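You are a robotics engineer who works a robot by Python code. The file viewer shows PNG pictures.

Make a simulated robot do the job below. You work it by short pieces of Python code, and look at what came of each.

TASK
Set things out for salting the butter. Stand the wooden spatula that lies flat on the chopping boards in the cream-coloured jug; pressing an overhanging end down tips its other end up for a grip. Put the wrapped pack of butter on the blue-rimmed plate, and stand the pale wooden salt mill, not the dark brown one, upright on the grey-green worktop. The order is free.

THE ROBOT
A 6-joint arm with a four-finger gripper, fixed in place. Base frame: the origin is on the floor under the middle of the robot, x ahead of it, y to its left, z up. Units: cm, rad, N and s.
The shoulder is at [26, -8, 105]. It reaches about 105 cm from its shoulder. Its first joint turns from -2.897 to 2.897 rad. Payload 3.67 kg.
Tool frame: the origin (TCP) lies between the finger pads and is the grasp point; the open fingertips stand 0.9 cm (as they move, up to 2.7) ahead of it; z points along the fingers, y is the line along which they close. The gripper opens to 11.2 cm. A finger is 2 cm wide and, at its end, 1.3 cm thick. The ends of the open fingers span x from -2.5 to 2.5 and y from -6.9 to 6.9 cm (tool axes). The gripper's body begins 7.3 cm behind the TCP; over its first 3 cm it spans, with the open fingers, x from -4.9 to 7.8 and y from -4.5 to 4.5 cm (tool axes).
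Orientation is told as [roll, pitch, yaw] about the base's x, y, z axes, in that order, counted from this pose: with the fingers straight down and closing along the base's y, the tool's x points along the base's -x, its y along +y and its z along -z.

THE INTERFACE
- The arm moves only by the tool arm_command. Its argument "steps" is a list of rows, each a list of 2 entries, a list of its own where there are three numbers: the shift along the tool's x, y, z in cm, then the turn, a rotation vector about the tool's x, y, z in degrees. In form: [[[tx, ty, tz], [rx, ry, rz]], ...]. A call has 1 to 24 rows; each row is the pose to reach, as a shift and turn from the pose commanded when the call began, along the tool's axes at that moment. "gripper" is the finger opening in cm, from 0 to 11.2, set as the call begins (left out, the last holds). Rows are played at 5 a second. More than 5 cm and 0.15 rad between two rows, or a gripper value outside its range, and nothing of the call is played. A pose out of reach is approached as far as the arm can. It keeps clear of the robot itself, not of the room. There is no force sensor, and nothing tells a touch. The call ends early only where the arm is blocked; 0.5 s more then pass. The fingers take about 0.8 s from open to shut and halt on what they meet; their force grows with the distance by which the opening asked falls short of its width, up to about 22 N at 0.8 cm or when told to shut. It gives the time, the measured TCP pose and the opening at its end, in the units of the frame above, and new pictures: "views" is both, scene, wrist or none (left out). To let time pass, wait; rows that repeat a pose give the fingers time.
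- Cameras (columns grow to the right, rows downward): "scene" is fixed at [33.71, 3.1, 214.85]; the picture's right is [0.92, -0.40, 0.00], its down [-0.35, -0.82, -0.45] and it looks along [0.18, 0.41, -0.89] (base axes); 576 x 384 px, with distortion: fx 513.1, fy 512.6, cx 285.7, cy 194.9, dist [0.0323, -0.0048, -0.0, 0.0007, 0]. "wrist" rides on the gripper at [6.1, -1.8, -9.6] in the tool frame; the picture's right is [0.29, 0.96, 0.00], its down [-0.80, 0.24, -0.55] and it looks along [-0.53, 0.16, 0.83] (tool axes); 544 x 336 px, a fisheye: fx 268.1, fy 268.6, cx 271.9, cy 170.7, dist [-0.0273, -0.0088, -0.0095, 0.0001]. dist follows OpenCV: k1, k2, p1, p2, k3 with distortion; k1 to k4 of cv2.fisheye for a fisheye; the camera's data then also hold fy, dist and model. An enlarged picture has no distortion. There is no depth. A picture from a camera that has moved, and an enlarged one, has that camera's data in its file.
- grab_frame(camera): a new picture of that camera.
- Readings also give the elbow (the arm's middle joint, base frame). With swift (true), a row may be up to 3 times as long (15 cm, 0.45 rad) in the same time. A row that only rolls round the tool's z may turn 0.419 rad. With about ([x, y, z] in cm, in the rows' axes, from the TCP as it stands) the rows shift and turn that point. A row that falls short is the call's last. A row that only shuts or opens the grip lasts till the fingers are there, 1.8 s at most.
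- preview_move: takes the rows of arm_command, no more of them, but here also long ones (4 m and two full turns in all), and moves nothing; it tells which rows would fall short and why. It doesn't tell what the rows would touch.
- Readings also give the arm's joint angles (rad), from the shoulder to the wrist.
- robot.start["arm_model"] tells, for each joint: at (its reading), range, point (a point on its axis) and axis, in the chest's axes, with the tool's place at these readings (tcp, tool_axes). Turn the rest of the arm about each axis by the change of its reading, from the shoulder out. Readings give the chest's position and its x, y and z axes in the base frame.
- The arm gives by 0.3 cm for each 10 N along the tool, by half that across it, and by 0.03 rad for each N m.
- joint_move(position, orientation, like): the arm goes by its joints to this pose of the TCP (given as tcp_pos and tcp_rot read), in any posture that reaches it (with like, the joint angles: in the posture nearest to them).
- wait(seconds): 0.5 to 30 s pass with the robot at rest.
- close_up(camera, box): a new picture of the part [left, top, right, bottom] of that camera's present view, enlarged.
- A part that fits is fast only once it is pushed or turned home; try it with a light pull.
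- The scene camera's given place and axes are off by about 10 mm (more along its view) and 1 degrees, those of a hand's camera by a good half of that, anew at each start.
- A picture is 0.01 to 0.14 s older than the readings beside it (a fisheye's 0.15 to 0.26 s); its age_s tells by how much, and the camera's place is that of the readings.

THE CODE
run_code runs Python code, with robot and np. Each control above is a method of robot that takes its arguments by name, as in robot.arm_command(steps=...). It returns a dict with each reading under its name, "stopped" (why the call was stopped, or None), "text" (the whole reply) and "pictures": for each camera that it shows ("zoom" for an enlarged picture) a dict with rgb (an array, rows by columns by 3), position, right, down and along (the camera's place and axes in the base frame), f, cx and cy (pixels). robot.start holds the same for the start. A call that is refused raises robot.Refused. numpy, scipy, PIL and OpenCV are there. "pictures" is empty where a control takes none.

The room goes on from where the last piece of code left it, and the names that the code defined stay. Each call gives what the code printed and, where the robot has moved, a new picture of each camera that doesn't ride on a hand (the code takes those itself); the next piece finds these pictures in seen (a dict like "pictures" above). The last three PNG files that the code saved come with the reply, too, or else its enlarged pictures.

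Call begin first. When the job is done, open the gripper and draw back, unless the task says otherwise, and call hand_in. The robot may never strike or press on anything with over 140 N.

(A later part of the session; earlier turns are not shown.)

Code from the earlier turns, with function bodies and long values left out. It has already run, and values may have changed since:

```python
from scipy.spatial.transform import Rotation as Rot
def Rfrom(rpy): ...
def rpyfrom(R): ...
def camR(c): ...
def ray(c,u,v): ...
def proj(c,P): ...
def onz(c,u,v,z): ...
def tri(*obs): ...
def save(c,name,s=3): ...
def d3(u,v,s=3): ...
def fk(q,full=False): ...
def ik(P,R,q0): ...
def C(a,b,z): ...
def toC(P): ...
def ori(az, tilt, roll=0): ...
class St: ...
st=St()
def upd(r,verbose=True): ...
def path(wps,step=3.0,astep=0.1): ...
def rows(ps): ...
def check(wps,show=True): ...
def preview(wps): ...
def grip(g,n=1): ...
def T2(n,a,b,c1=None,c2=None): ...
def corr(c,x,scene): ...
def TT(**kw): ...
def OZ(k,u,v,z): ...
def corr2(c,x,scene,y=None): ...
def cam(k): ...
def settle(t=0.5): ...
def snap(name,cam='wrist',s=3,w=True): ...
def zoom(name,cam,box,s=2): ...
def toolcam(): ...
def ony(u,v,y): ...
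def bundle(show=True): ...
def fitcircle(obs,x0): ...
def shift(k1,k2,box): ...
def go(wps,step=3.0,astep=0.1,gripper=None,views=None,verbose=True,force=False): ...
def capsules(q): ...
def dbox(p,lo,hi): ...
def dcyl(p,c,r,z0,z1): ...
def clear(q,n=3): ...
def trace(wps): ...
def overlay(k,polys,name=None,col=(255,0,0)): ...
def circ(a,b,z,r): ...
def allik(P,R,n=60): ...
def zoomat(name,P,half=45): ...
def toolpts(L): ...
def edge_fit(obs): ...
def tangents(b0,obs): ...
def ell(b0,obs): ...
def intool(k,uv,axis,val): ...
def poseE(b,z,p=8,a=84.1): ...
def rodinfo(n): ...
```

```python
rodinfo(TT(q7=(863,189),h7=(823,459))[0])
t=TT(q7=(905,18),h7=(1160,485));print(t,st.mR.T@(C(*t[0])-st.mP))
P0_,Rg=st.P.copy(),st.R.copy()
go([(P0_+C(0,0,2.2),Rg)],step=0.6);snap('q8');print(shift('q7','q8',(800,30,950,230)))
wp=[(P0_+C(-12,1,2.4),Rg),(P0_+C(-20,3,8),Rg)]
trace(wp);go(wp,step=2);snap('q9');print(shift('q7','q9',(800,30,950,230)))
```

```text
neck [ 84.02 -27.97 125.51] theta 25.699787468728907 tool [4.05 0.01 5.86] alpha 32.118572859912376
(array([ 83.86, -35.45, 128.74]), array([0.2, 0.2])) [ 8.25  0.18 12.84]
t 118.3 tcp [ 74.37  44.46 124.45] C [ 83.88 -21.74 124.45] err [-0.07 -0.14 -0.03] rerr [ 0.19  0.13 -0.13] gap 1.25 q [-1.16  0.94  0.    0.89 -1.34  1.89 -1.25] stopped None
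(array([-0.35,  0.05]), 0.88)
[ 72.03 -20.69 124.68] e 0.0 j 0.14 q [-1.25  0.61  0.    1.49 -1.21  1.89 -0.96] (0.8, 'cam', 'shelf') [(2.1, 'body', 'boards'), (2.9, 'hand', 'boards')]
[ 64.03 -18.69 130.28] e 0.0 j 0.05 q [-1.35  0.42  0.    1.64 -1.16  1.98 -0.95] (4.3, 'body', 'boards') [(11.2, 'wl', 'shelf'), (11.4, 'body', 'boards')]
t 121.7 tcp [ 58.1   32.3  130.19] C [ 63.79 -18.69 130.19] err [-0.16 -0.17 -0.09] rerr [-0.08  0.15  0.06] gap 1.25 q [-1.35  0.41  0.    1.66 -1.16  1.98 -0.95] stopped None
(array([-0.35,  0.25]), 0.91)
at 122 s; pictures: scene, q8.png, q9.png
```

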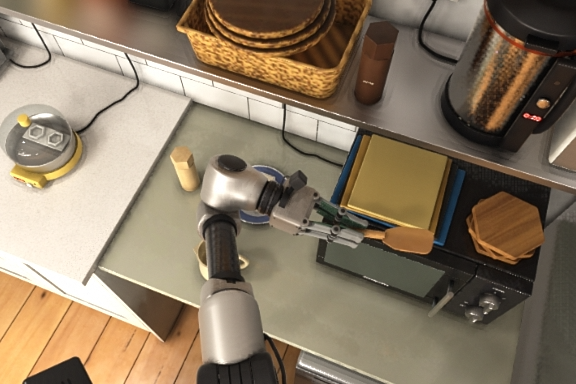

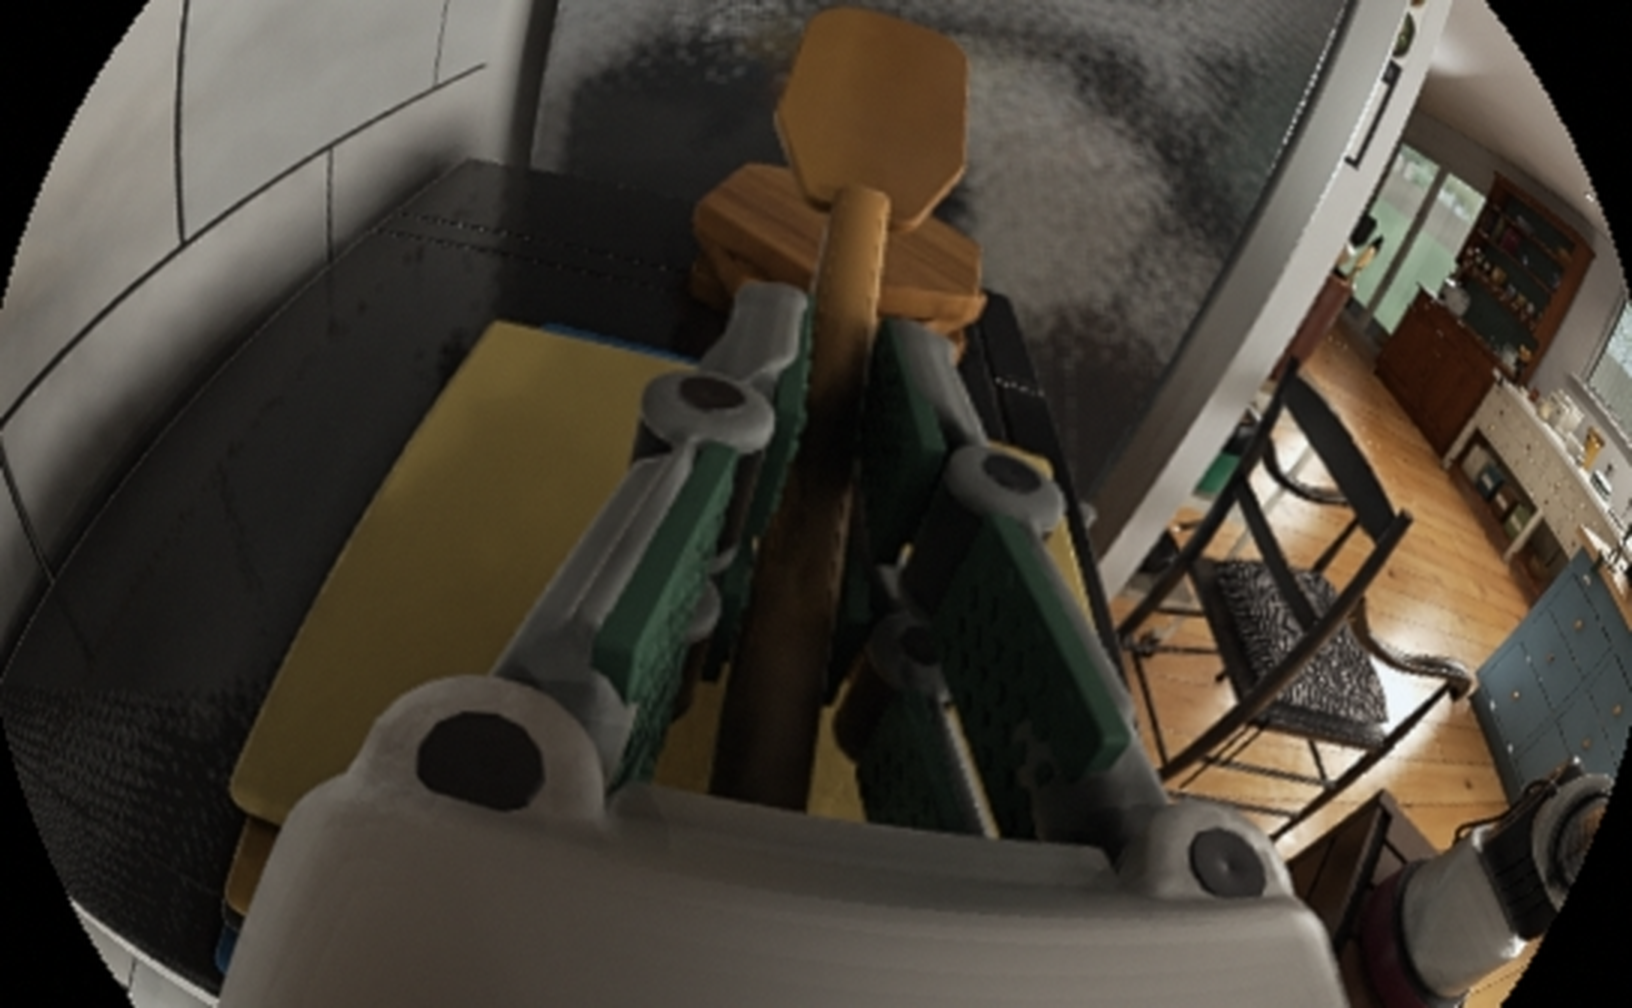

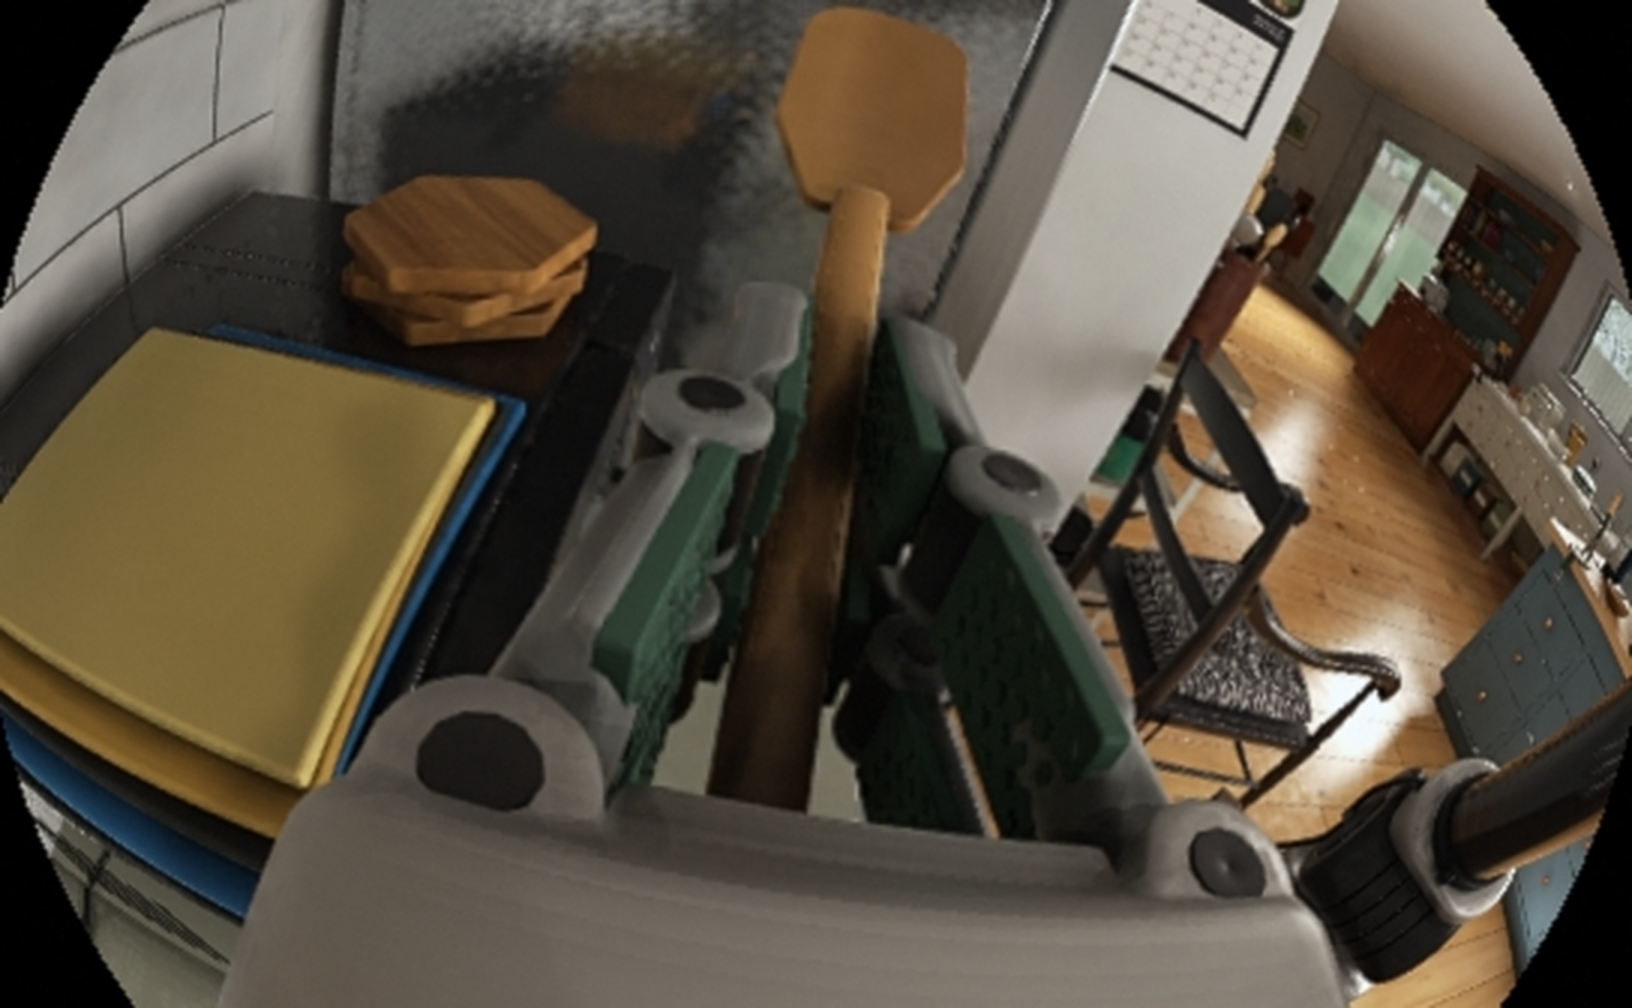

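```python
TIP=np.array([8.25,0.1,12.84]);HEND=np.array([-5.9,0,-9.0])
_caps=capsules
def capsules(q):
    d=_caps(q);P,R=fk(q);d['blade']=(P+R@(TIP*0.5),P+R@TIP,2.5);return d
Rj=ori(55,32.5)
JC=np.array([60.42,10.02])
def poseTip(a,b,z,R): return (C(a,b,z)-R@TIP,R)
wp=[(C(62,-16,131),ori(-35,74,-180)),(C(62,-14,131),ori(-30,70,-67)),(C(60,-10,131),ori(5,50,-20)),(C(60,0,128),Rj),poseTip(*JC,106,Rj)]
trace(wp)
go(wp,step=3,astep=0.1);snap('j1');zoomat('h8',C(60,10,108),60)
overlay('j1',[circ(*JC,101.4,3.7),circ(*JC,101.4,4.2),circ(*JC,89.6,3.2),[st.mP+st.mR@TIP,st.mP+st.mR@TIP-C(0,0,16.4)]])
```

```text
[ 62. -16. 131.] e 0.0 j 0.05 q [-1.44  0.3   0.    1.71 -1.1   1.86 -0.99] (13.0, 'body', 'boards') [(13.9, 'blade', 'shelf'), (15.1, 'blade', 'boards')]
[ 62. -14. 131.] e 0.0 j 0.1 q [-1.48  0.28  0.    1.7  -1.07  1.8   0.94] (12.7, 'blade', 'mw') [(12.7, 'blade', 'mw'), (13.6, 'blade', 'boards')]
[ 60. -10. 131.] e 0.0 j 0.07 q [-1.55 -0.01  0.    1.86 -0.91  1.31  1.37] (6.2, 'blade', 'mw') [(6.2, 'blade', 'mw'), (9.1, 'blade', 'boards')]
[ 60.   0. 128.] e 0.0 j 0.11 q [-1.51 -0.03  0.    1.76 -0.35  0.95  0.69] (6.2, 'blade', 'mw') [(9.7, 'blade', 'jug'), (13.8, 'blade', 'mw')]
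[ 60.49   9.93 121.26] e 0.0 j 0.05 q [-1.65  0.13  0.    1.77 -0.48  0.84  0.94] (2.0, 'blade', 'jug') [(2.0, 'blade', 'jug'), (14.2, 'blade', 'top')]
t 131.8 tcp [ 35.29  49.87 121.29] C [ 60.29   9.89 121.29] err [-0.12 -0.18  0.03] rerr [-0.19 -0.34 -0.13] gap 1.25 q [-1.66  0.12  0.    1.78 -0.48  0.85  0.95] stopped None
at 132 s; pictures: scene, h8.png, j1.png
```

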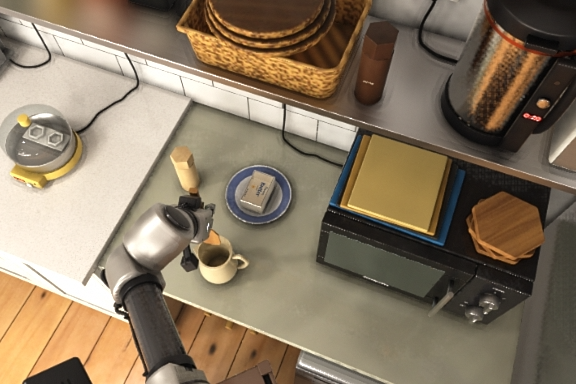

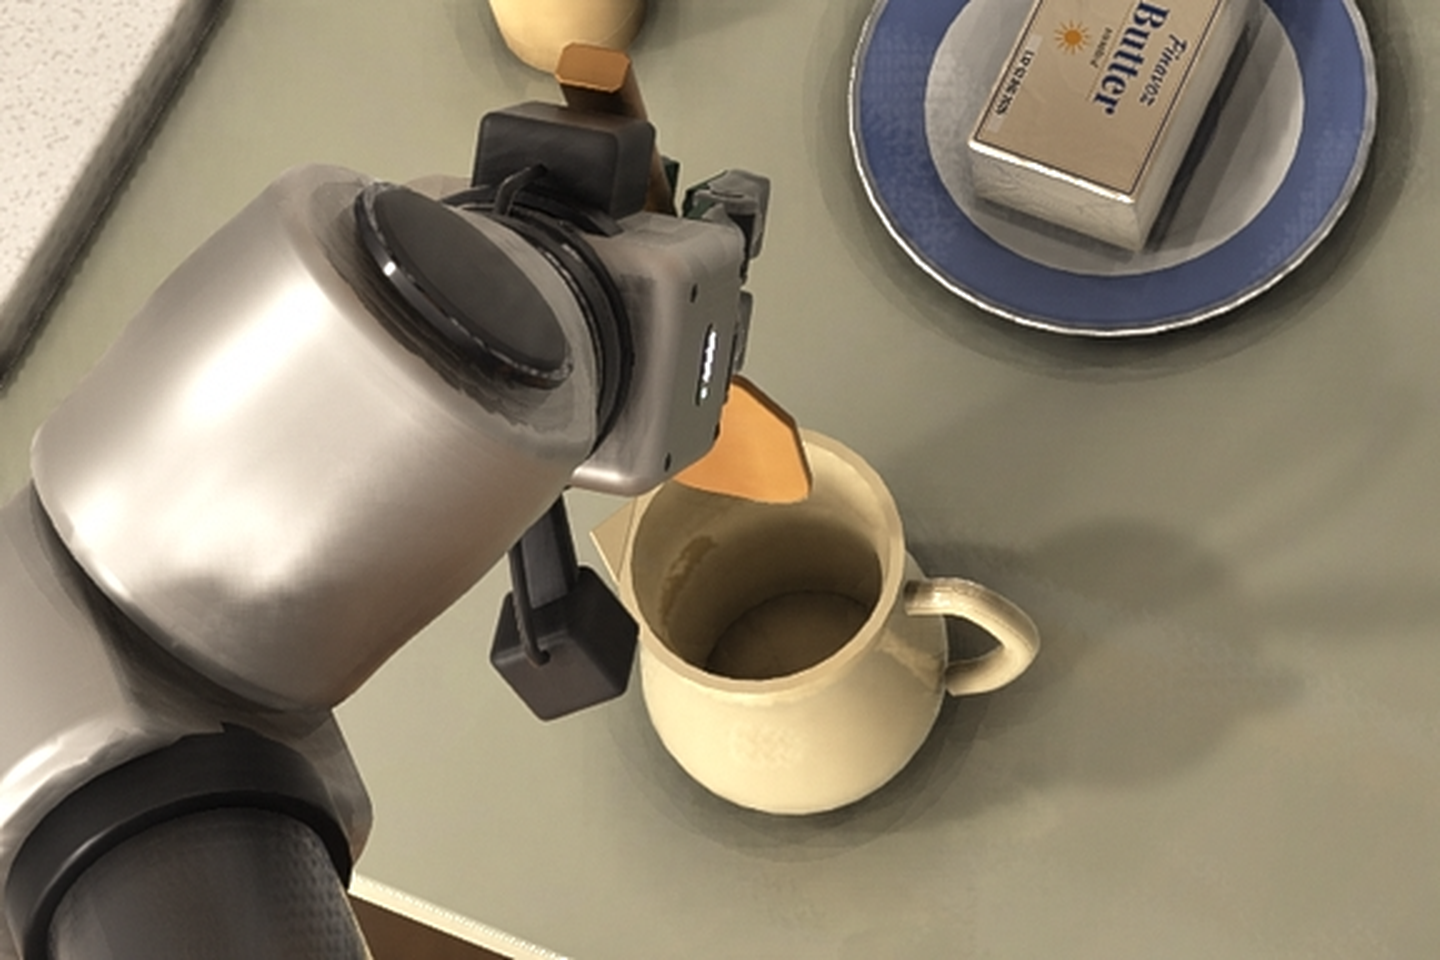

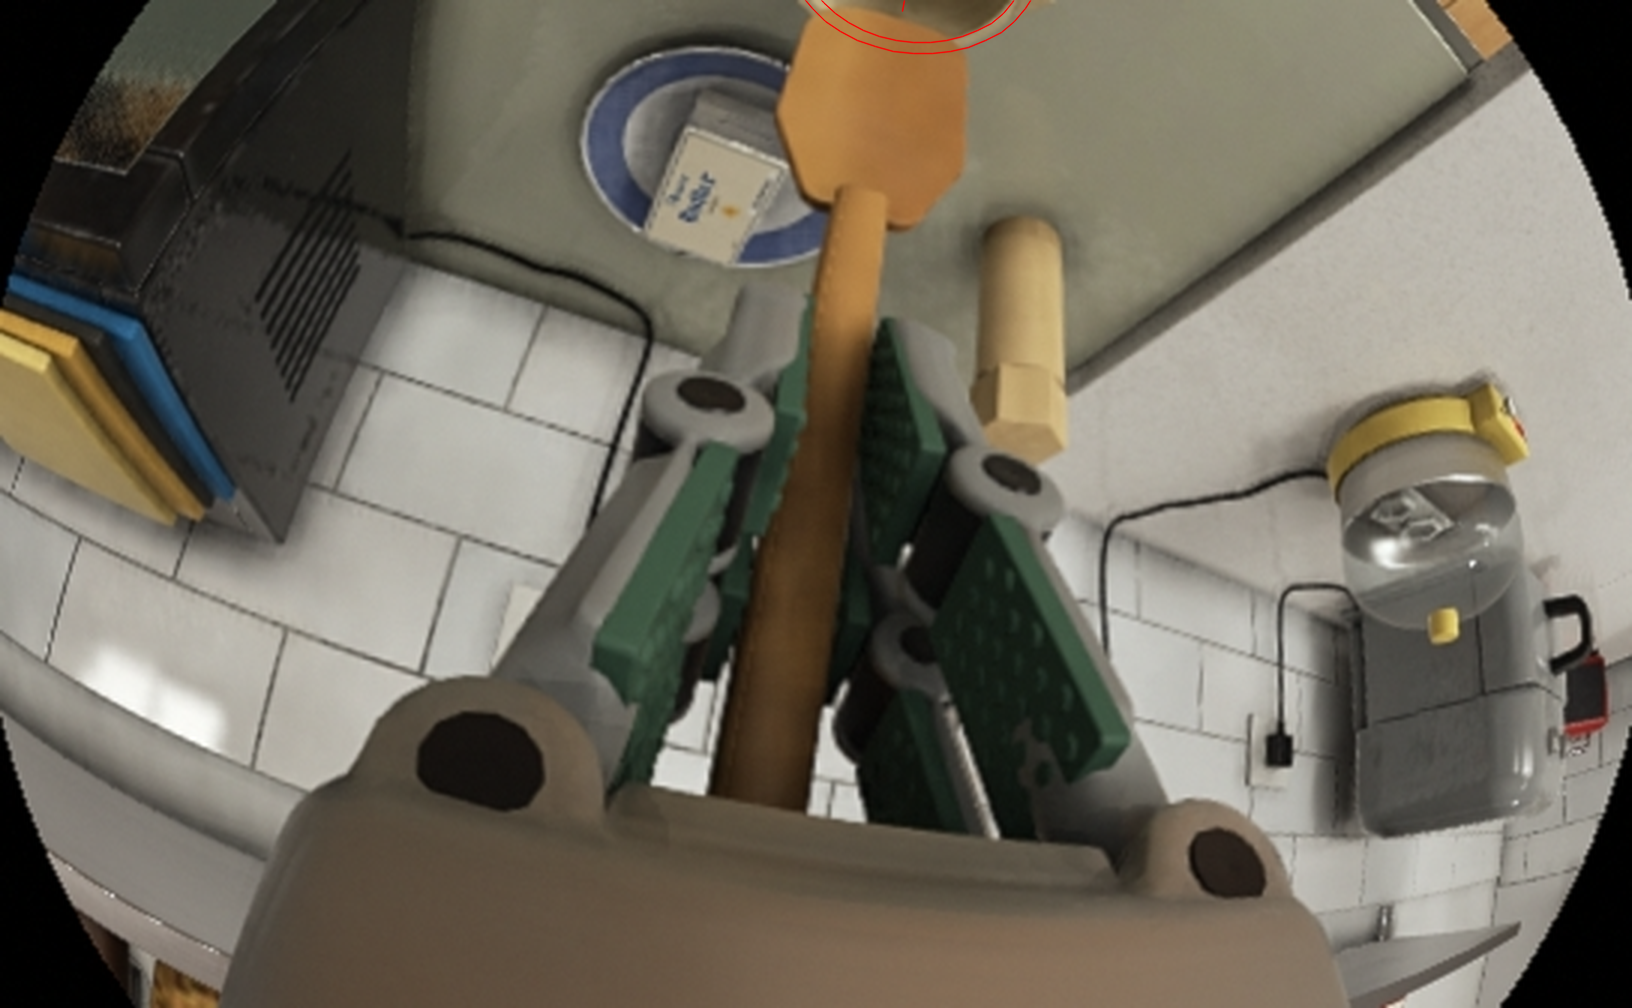

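```python
print(TT(j1=(905,18),h8=(737,492)), toC(st.mP+st.mR@TIP))
go([poseTip(60.55,10.05,100.5,Rj)],step=1.2);snap('j2');zoomat('h9',C(60,10,102),45)
bl=lambda:[st.mP+st.mR@(TIP+np.array([0,y,0])) for y in (-2.45,2.45)]
overlay('j2',[circ(*JC,101.4,3.7),circ(*JC,101.4,4.2),bl()])
overlay('h9',[circ(*JC,101.4,3.7),circ(*JC,89.6,3.2),bl()])
```

```text
(array([ 60.73,  10.27, 105.5 ]), array([0.03, 0.03])) [ 60.22   9.96 106.07]
t 133.6 tcp [ 35.35  50.1  115.71] C [ 60.49  10.01 115.71] err [-0.13 -0.06 -0.05] rerr [-0.17 -0.12 -0.06] gap 1.25 q [-1.66  0.15  0.    1.9  -0.56  0.72  1.05] stopped None
at 134 s; pictures: scene, j2.png, h9.png
```

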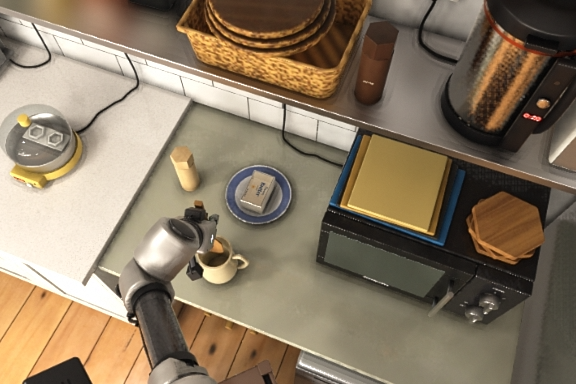

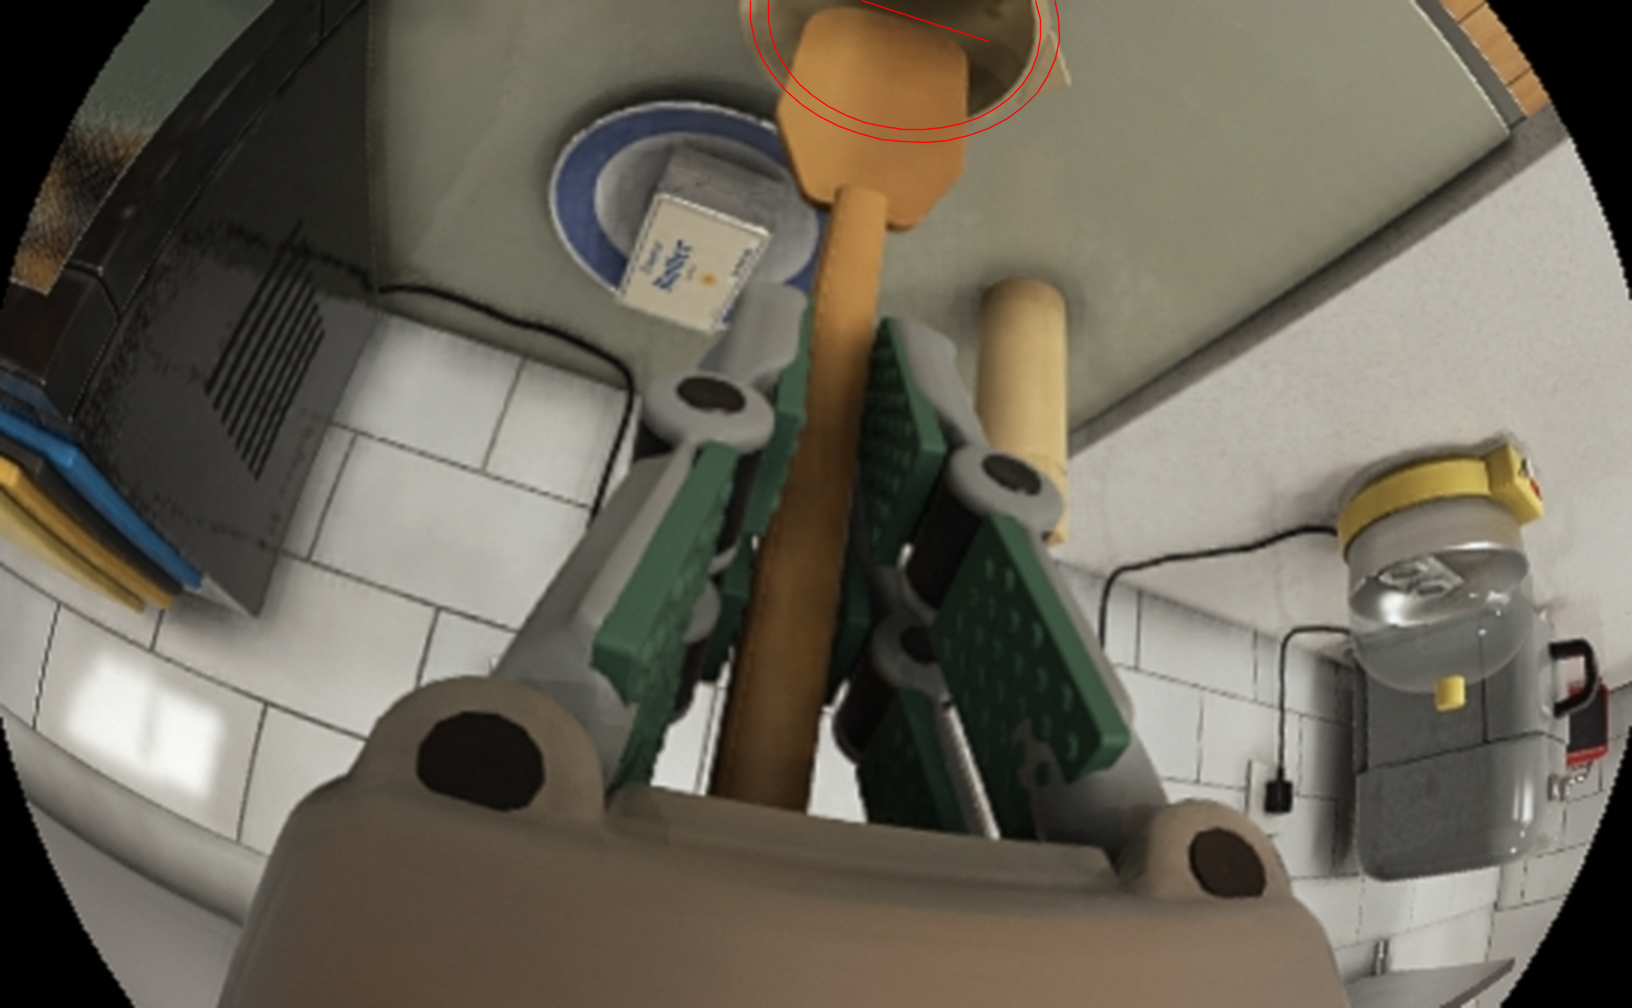

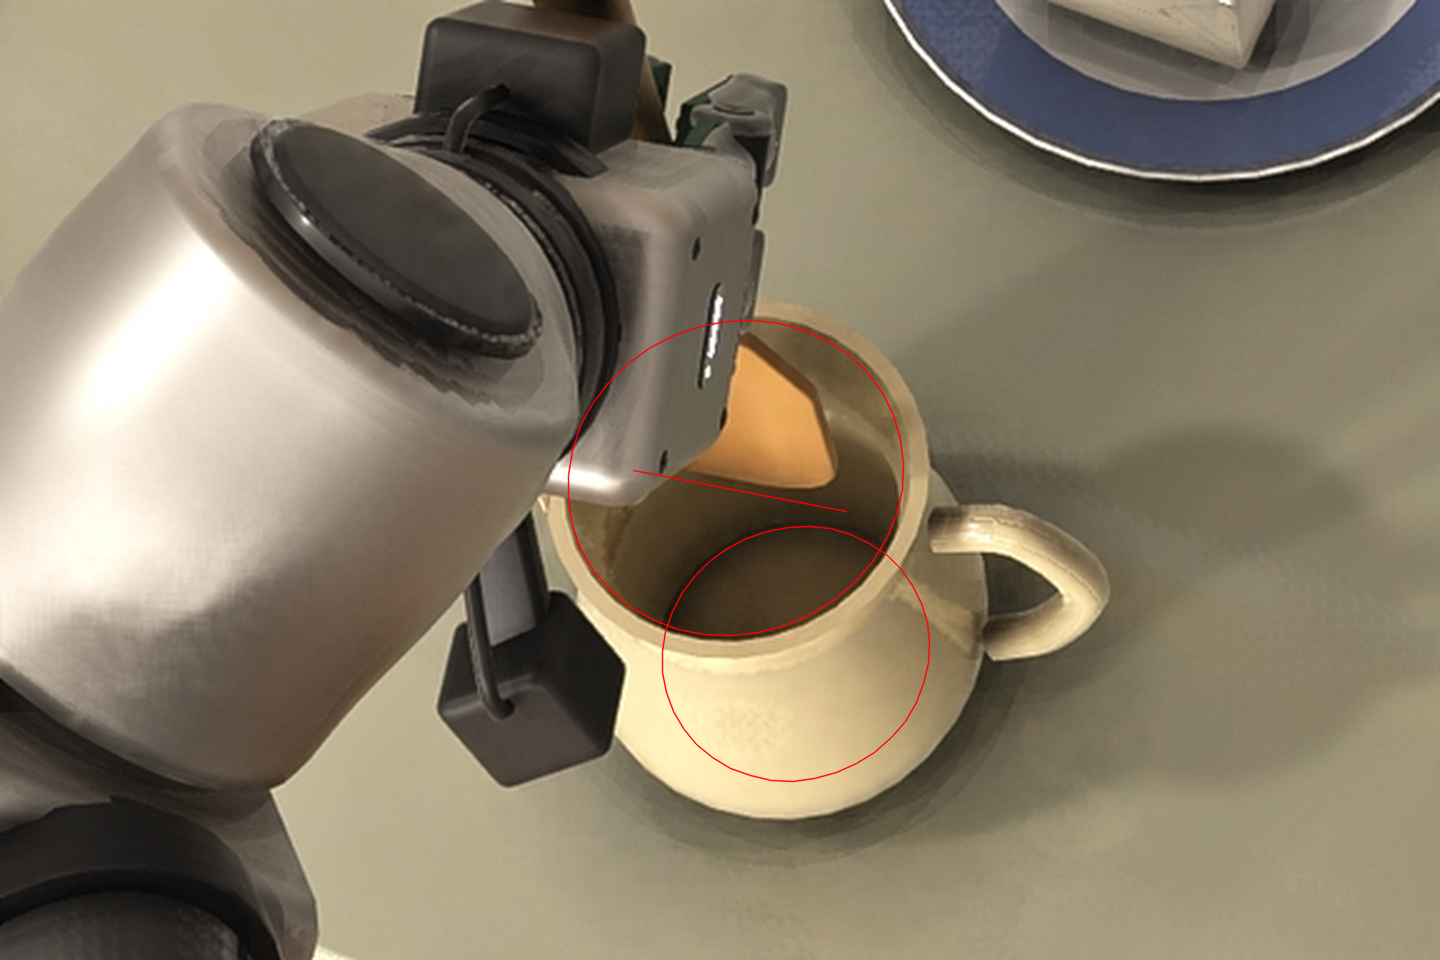

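```python
Rk=ori(55,25.5)
wp=[poseTip(60.35,10.0,93,Rj),poseTip(60.4,10.02,91.2,Rk)]
trace(wp);go(wp,step=1.0,astep=0.03);snap('j3')
print(shift('j2','j3',(760,330,900,600)))
for z in (90.7,90.4,90.15,89.9,89.65,89.4,89.15):
    go([poseTip(60.4,10.02,z,Rk)],verbose=False);snap('j4')
    s1=shift('j3','j4',(690,560,860,790))
    dz=st.mP[2]-st.P[2]
    print(z,round(dz,2),s1,np.degrees(Rot.from_matrix(st.mR@st.R.T).as_rotvec()),st.last['finger_gap'])
    if dz>0.17 or np.abs(s1[0]).max()>0.7: break
zoomat('h10',C(60,10,102),45);
```

```text
[ 60.42   9.91 108.26] e 0.0 j 0.08 q [-1.63  0.21  0.    2.05 -0.72  0.53  1.24] (-2.5, 'blade', 'jug') [(-2.5, 'blade', 'jug'), (1.2, 'blade', 'top')]
[ 62.31  10.24 106.34] e 0.0 j 0.14 q [-1.6   0.31  0.    1.9  -0.46  0.62  0.97] (-2.5, 'blade', 'jug') [(-2.5, 'blade', 'jug'), (-0.6, 'blade', 'top')]
t 137.3 tcp [ 36.22  51.34 106.49] C [ 61.99  10.26 106.49] err [-0.24 -0.22  0.15] rerr [-0.07  0.11  0.14] gap 1.25 q [-1.61  0.3   0.    1.9  -0.46  0.63  0.98] stopped None
(array([-0.05, -0.05]), 0.99)
90.7 -0.02 (array([-0.05,  0.25]), 0.99) [-0.14 -0.09  0.04] 1.25
90.4 0.05 (array([-0.05,  0.15]), 0.99) [-0.14 -0.09  0.04] 1.25
90.15 0.02 (array([-0.05,  0.15]), 0.99) [-0.14 -0.09  0.04] 1.25
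89.9 0.07 (array([-0.05,  0.15]), 0.99) [-0.14 -0.09  0.04] 1.25
89.65 0.07 (array([-0.15,  0.25]), 0.99) [-0.14 -0.09  0.04] 1.25
89.4 0.04 (array([-0.05,  0.15]), 0.99) [-0.14 -0.09  0.04] 1.25
89.15 0.15 (array([-0.25,  0.25]), 0.99) [0.07 0.01 0.09] 1.25
at 145 s; pictures: scene, j3.png, j4.png, h10.png
```

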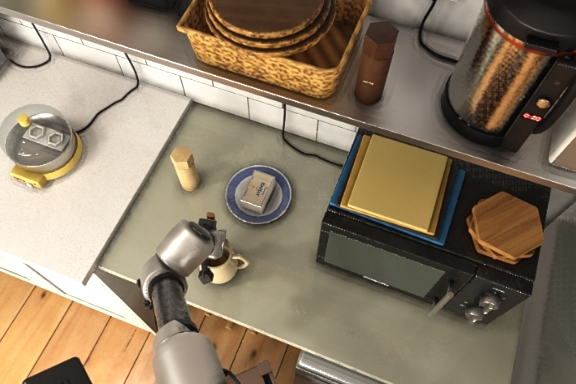

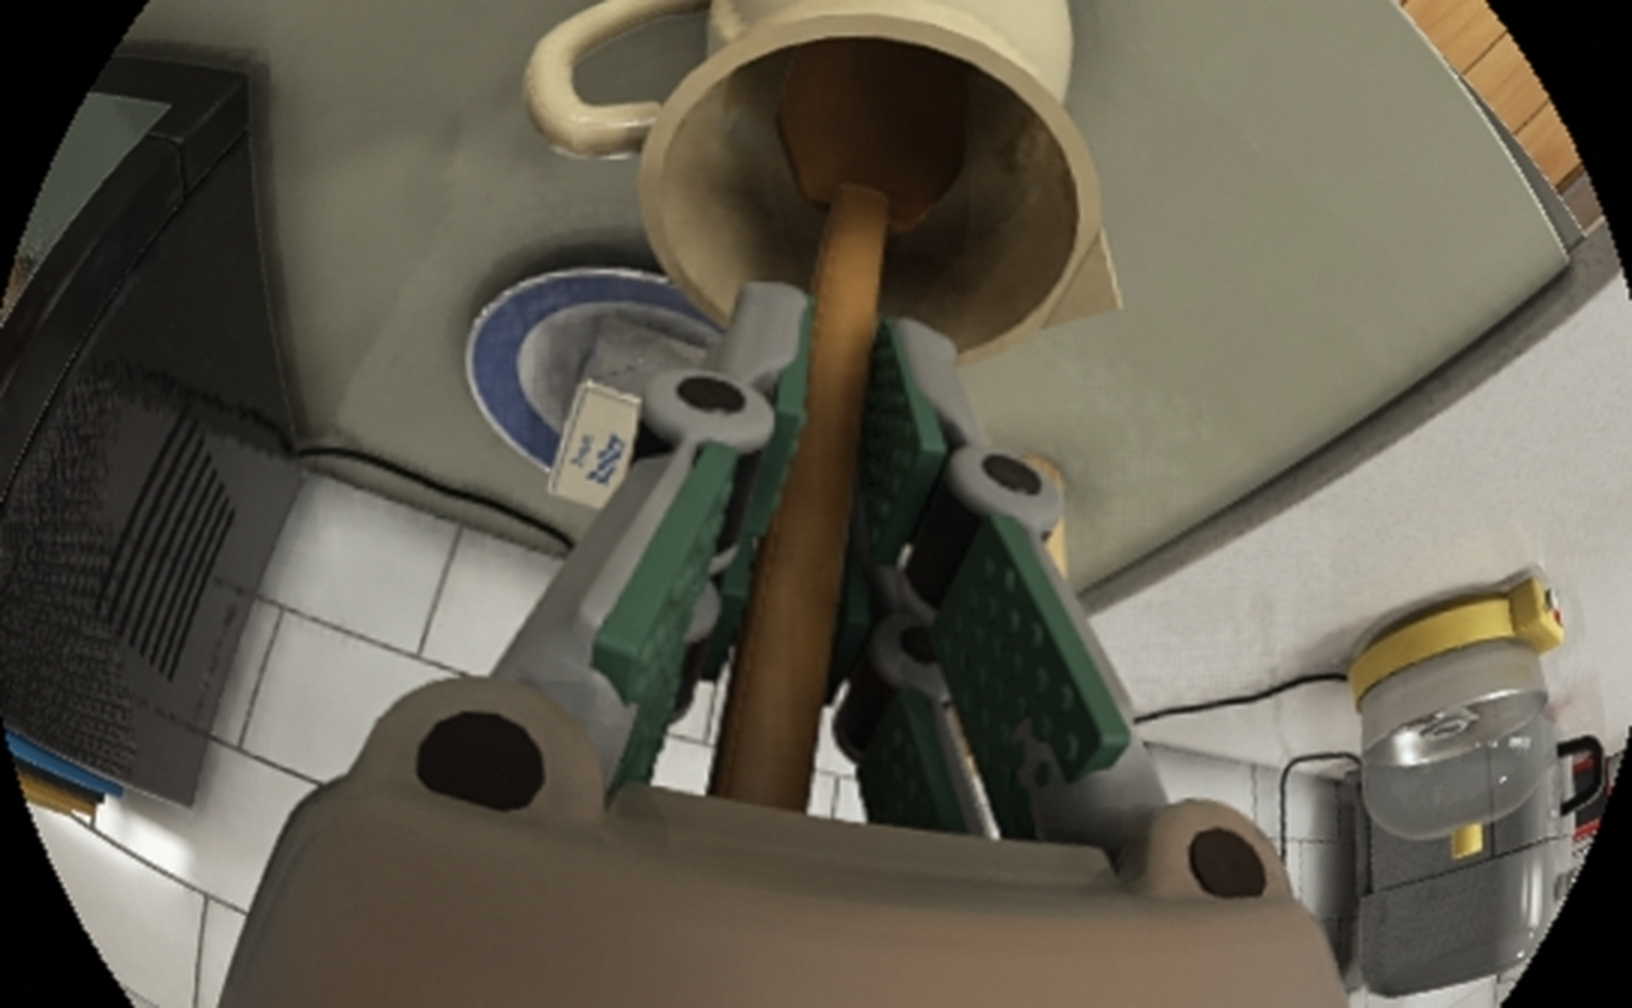

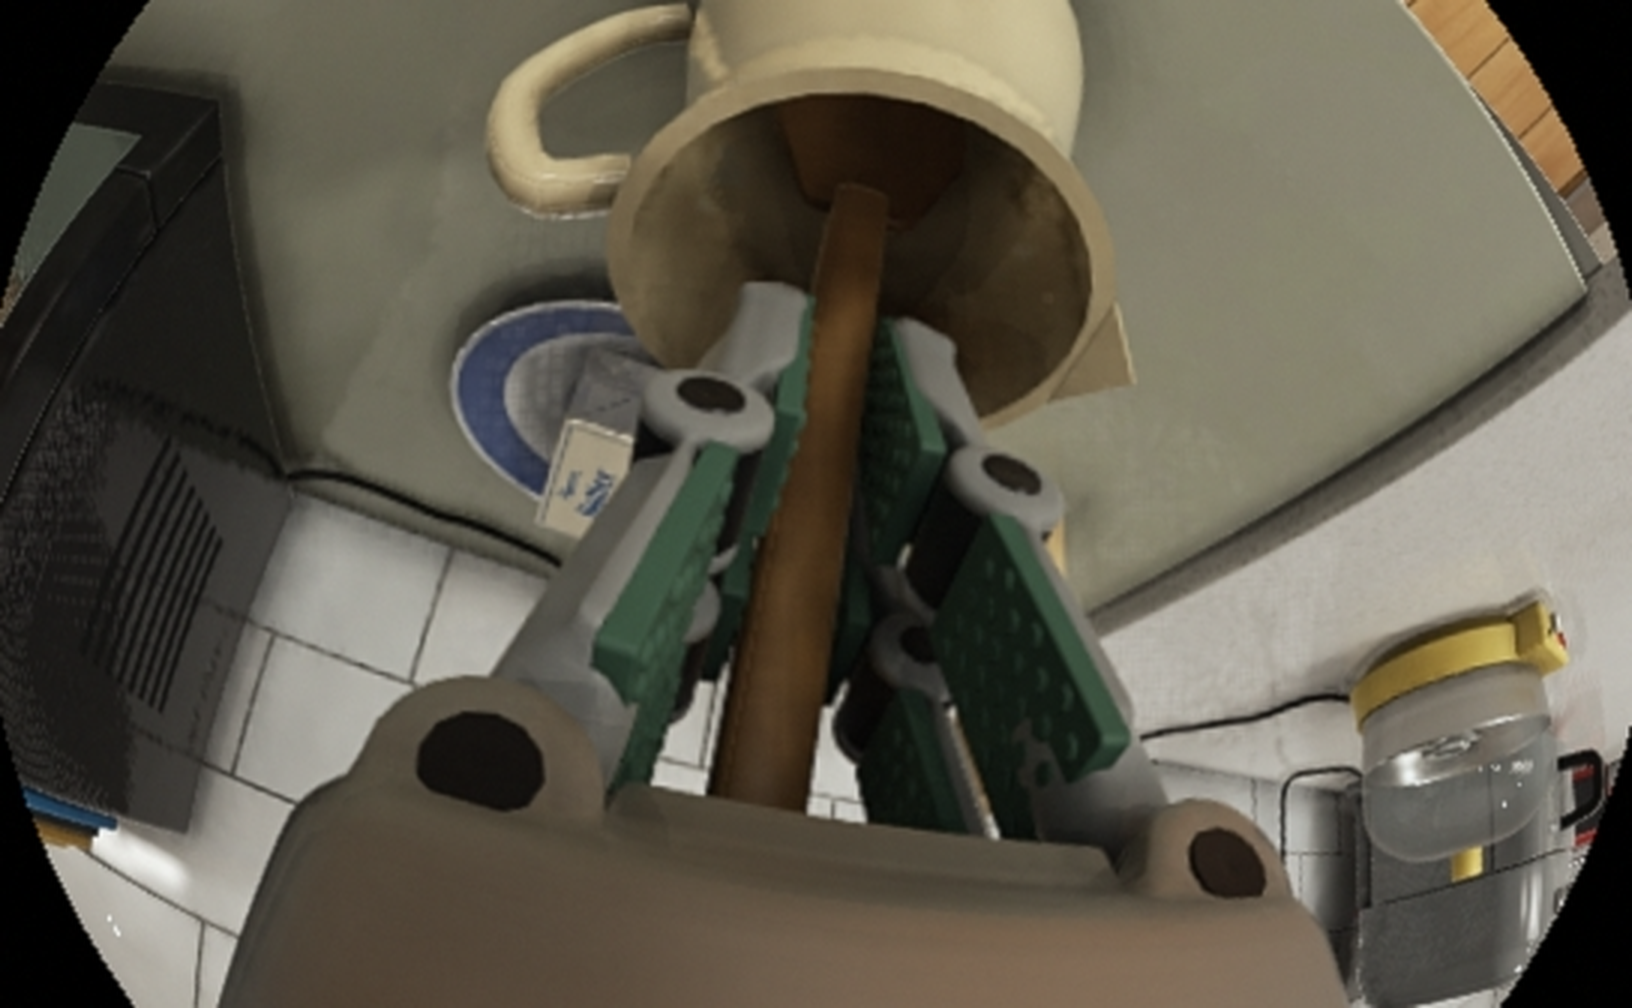

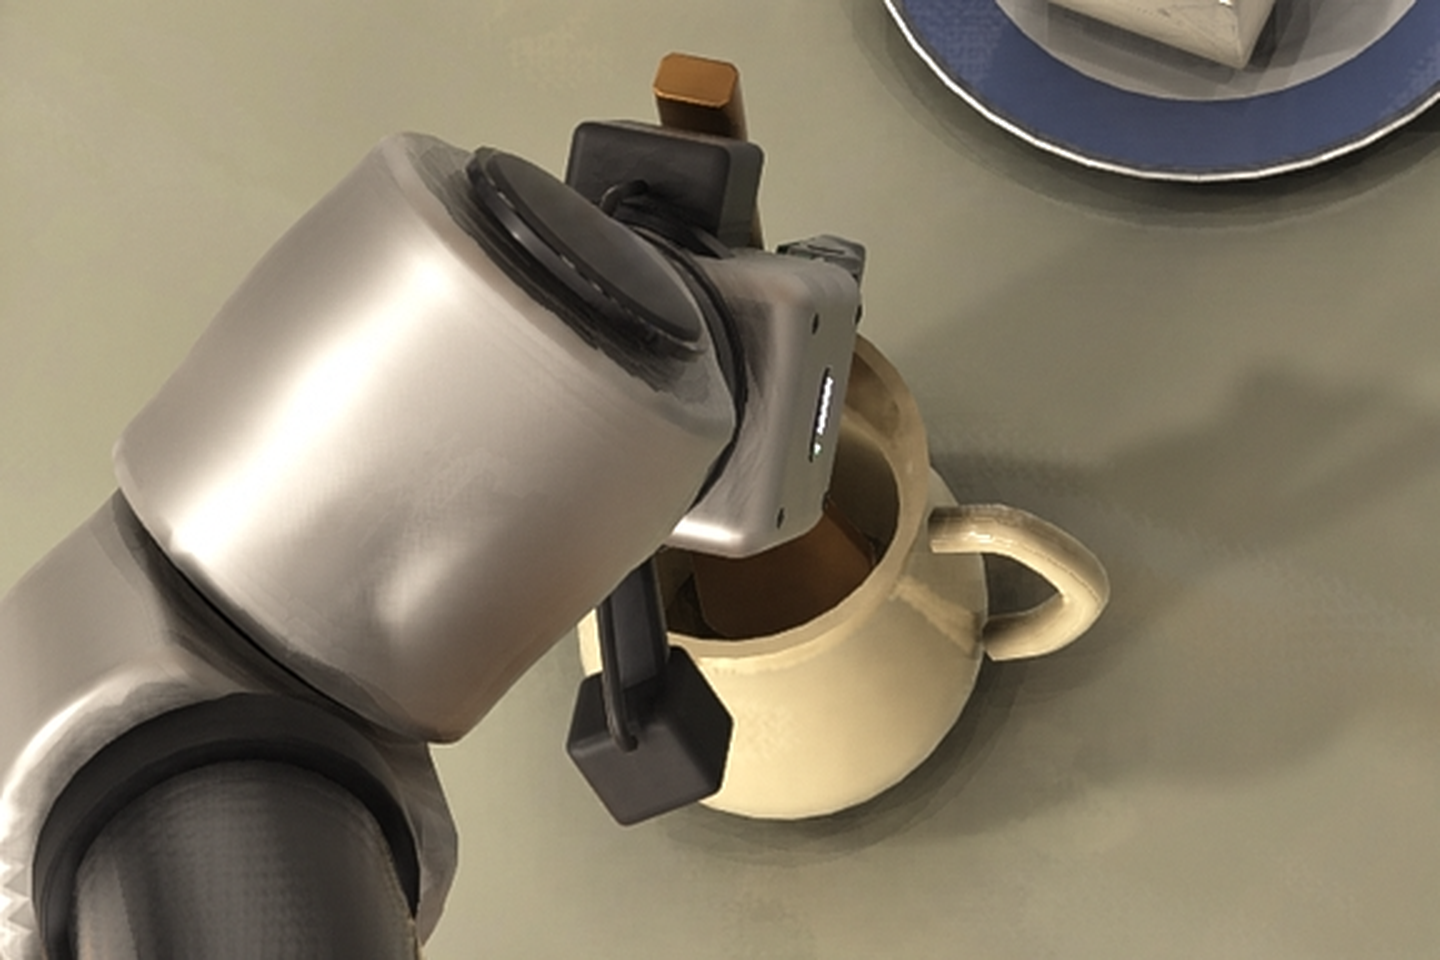

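```python
go([poseTip(60.4,10.02,89.25,Rk)])
grip(2.3,3);settle(1.0);snap('j5');zoomat('h11',C(60,10,102),45);
```

```text
t 145.8 tcp [ 36.23  51.49 104.44] C [ 62.1   10.36 104.44] err [-0.23 -0.07  0.05] rerr [-0.06 -0.08  0.18] gap 1.25 q [-1.61  0.32  0.    1.93 -0.49  0.58  1.02] stopped None
t 146.9 tcp [ 36.31  51.41 104.38] C [ 62.1   10.24 104.38] err [-0.15 -0.15 -0.01] rerr [-0.06 -0.08  0.18] gap 2.28 q [-1.61  0.32  0.    1.94 -0.49  0.58  1.02] stopped None
at 148 s; pictures: scene, j5.png, h11.png
```

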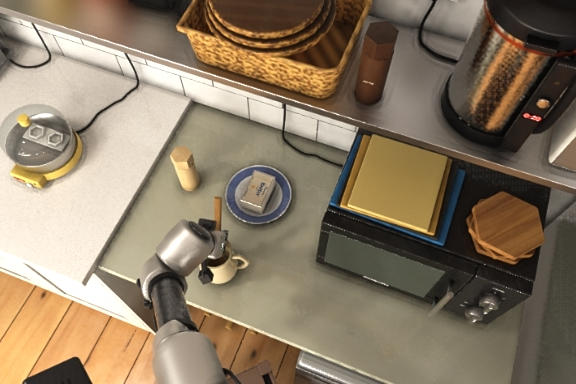

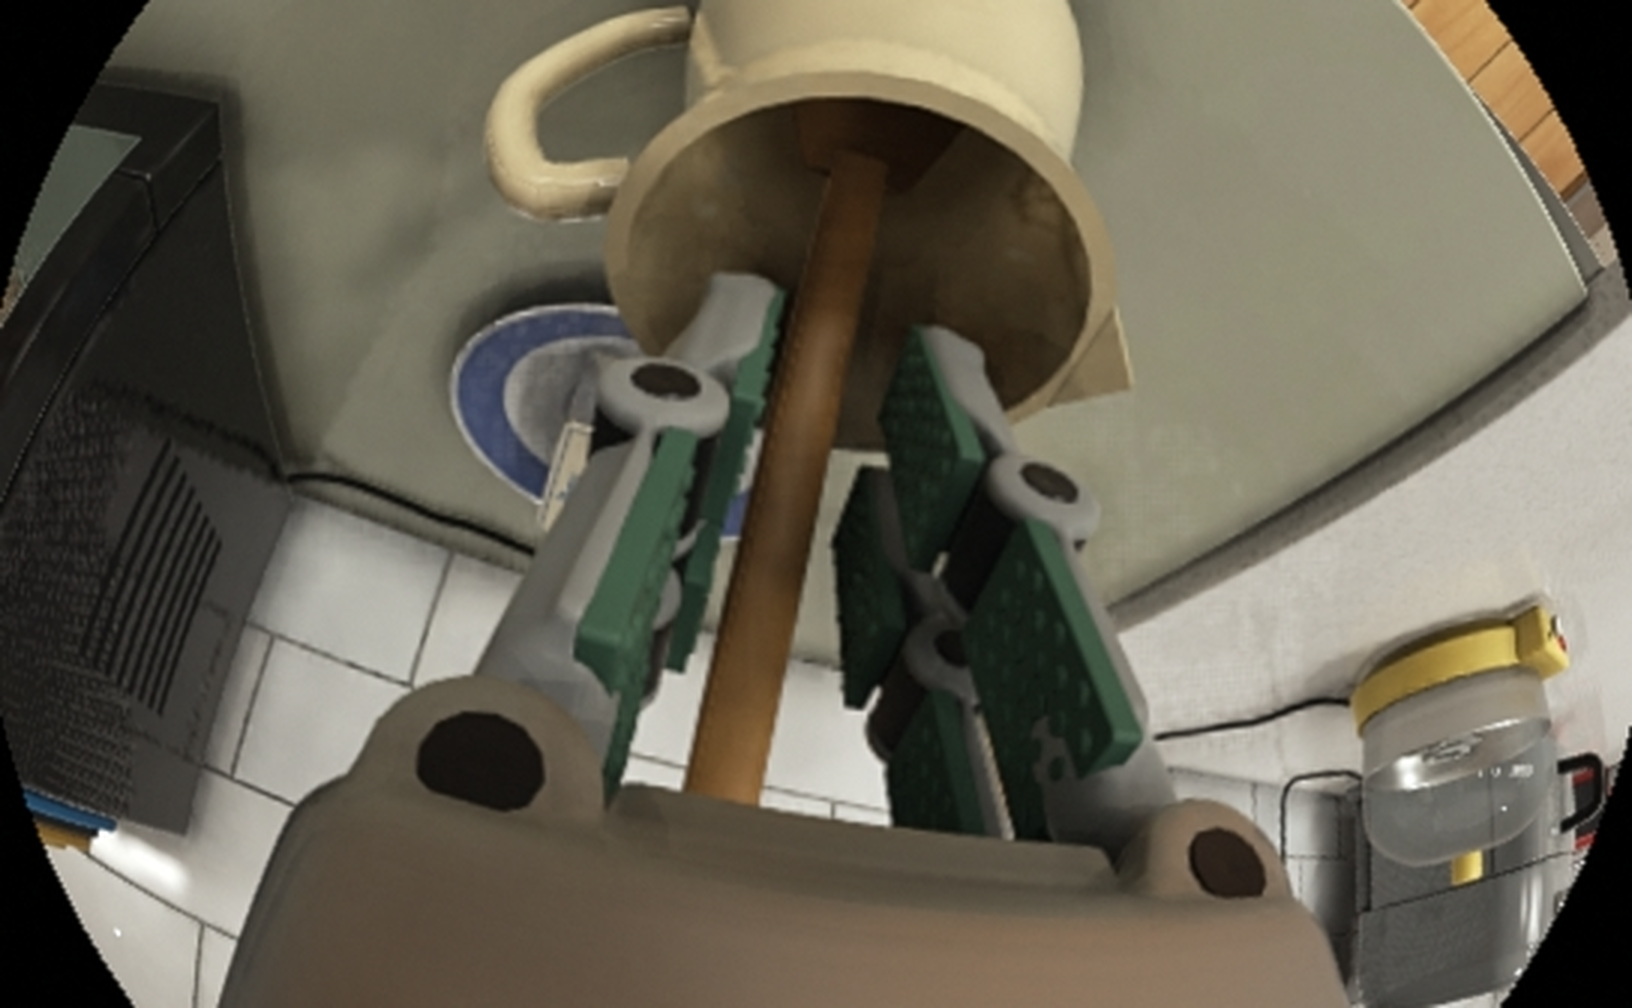

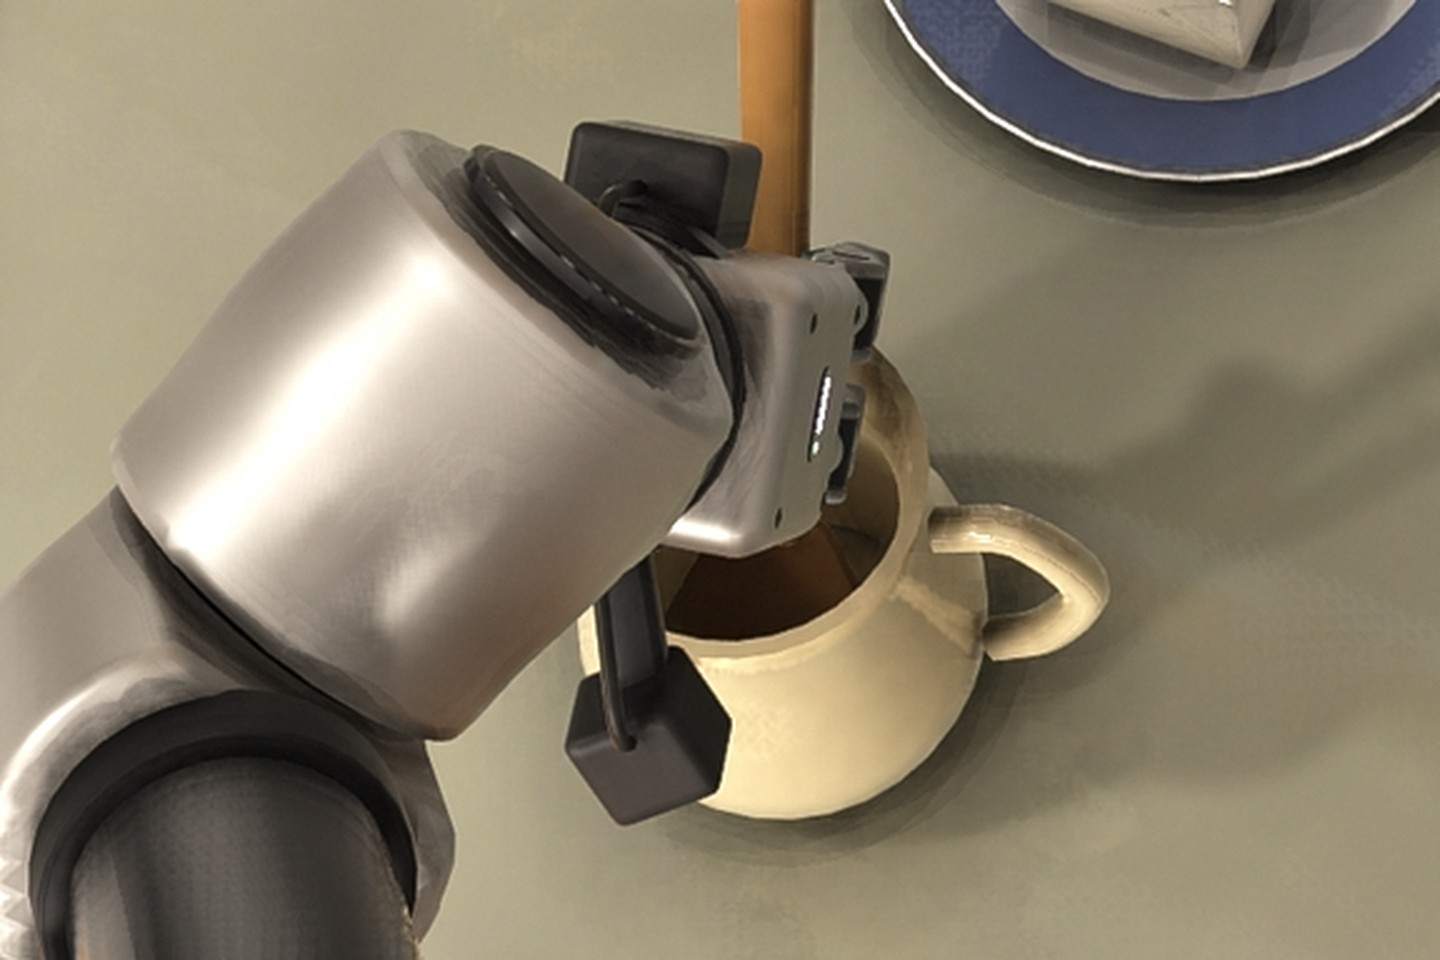

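```python
Pk=st.P.copy()
go([(Pk-2.2*Rk[:,2],Rk)],step=0.6)
grip(5.0)
go([(Pk-6*Rk[:,2],Rk),(Pk-13*Rk[:,2]+C(-3,0,0),Rk)],step=1.5);snap('j6')
wp=[(C(48,-8,120),ori(70,25))];trace(wp);go(wp,gripper=11.2);settle(2);snap('j7')
zoom('h12','scene',[150,135,330,300],2.5);
```

```text
t 149.7 tcp [ 35.66  50.4  106.27] C [ 60.92  10.   106.27] err [-0.25 -0.38 -0.11] rerr [-0.06 -0.08  0.18] gap 2.28 q [-1.62  0.28  0.    1.93 -0.47  0.62  1.  ] stopped None
t 150.5 tcp [ 35.82  50.54 106.42] C [ 61.14   9.98 106.42] err [-0.09 -0.24  0.04] rerr [-0.16 -0.02  0.18] gap 4.98 q [-1.62  0.28  0.    1.93 -0.46  0.62  0.99] stopped None
t 152.8 tcp [ 31.1   44.67 116.14] C [ 53.64   9.22 116.14] err [-0.04 -0.17  0.02] rerr [-0.16 -0.02  0.18] gap 4.98 q [-1.74  0.07  0.    1.93 -0.41  0.86  1.  ] stopped None
[ 48.  -8. 120.] e 0.0 j 0.13 q [-1.45 -0.32  0.    2.15 -0.13  0.88  0.29] (2.1, 'blade', 'jug') [(13.2, 'blade', 'top'), (16.1, 'blade', 'jug')]
t 155.7 tcp [ 39.38  28.43 119.83] C [ 47.89  -8.08 119.83] err [-0.02 -0.13 -0.17] rerr [-0.03 -0.21  0.03] gap 11.18 q [-1.47 -0.32  0.    2.15 -0.14  0.89  0.31] stopped None
at 158 s; pictures: scene, j6.png, j7.png, h12.png
```

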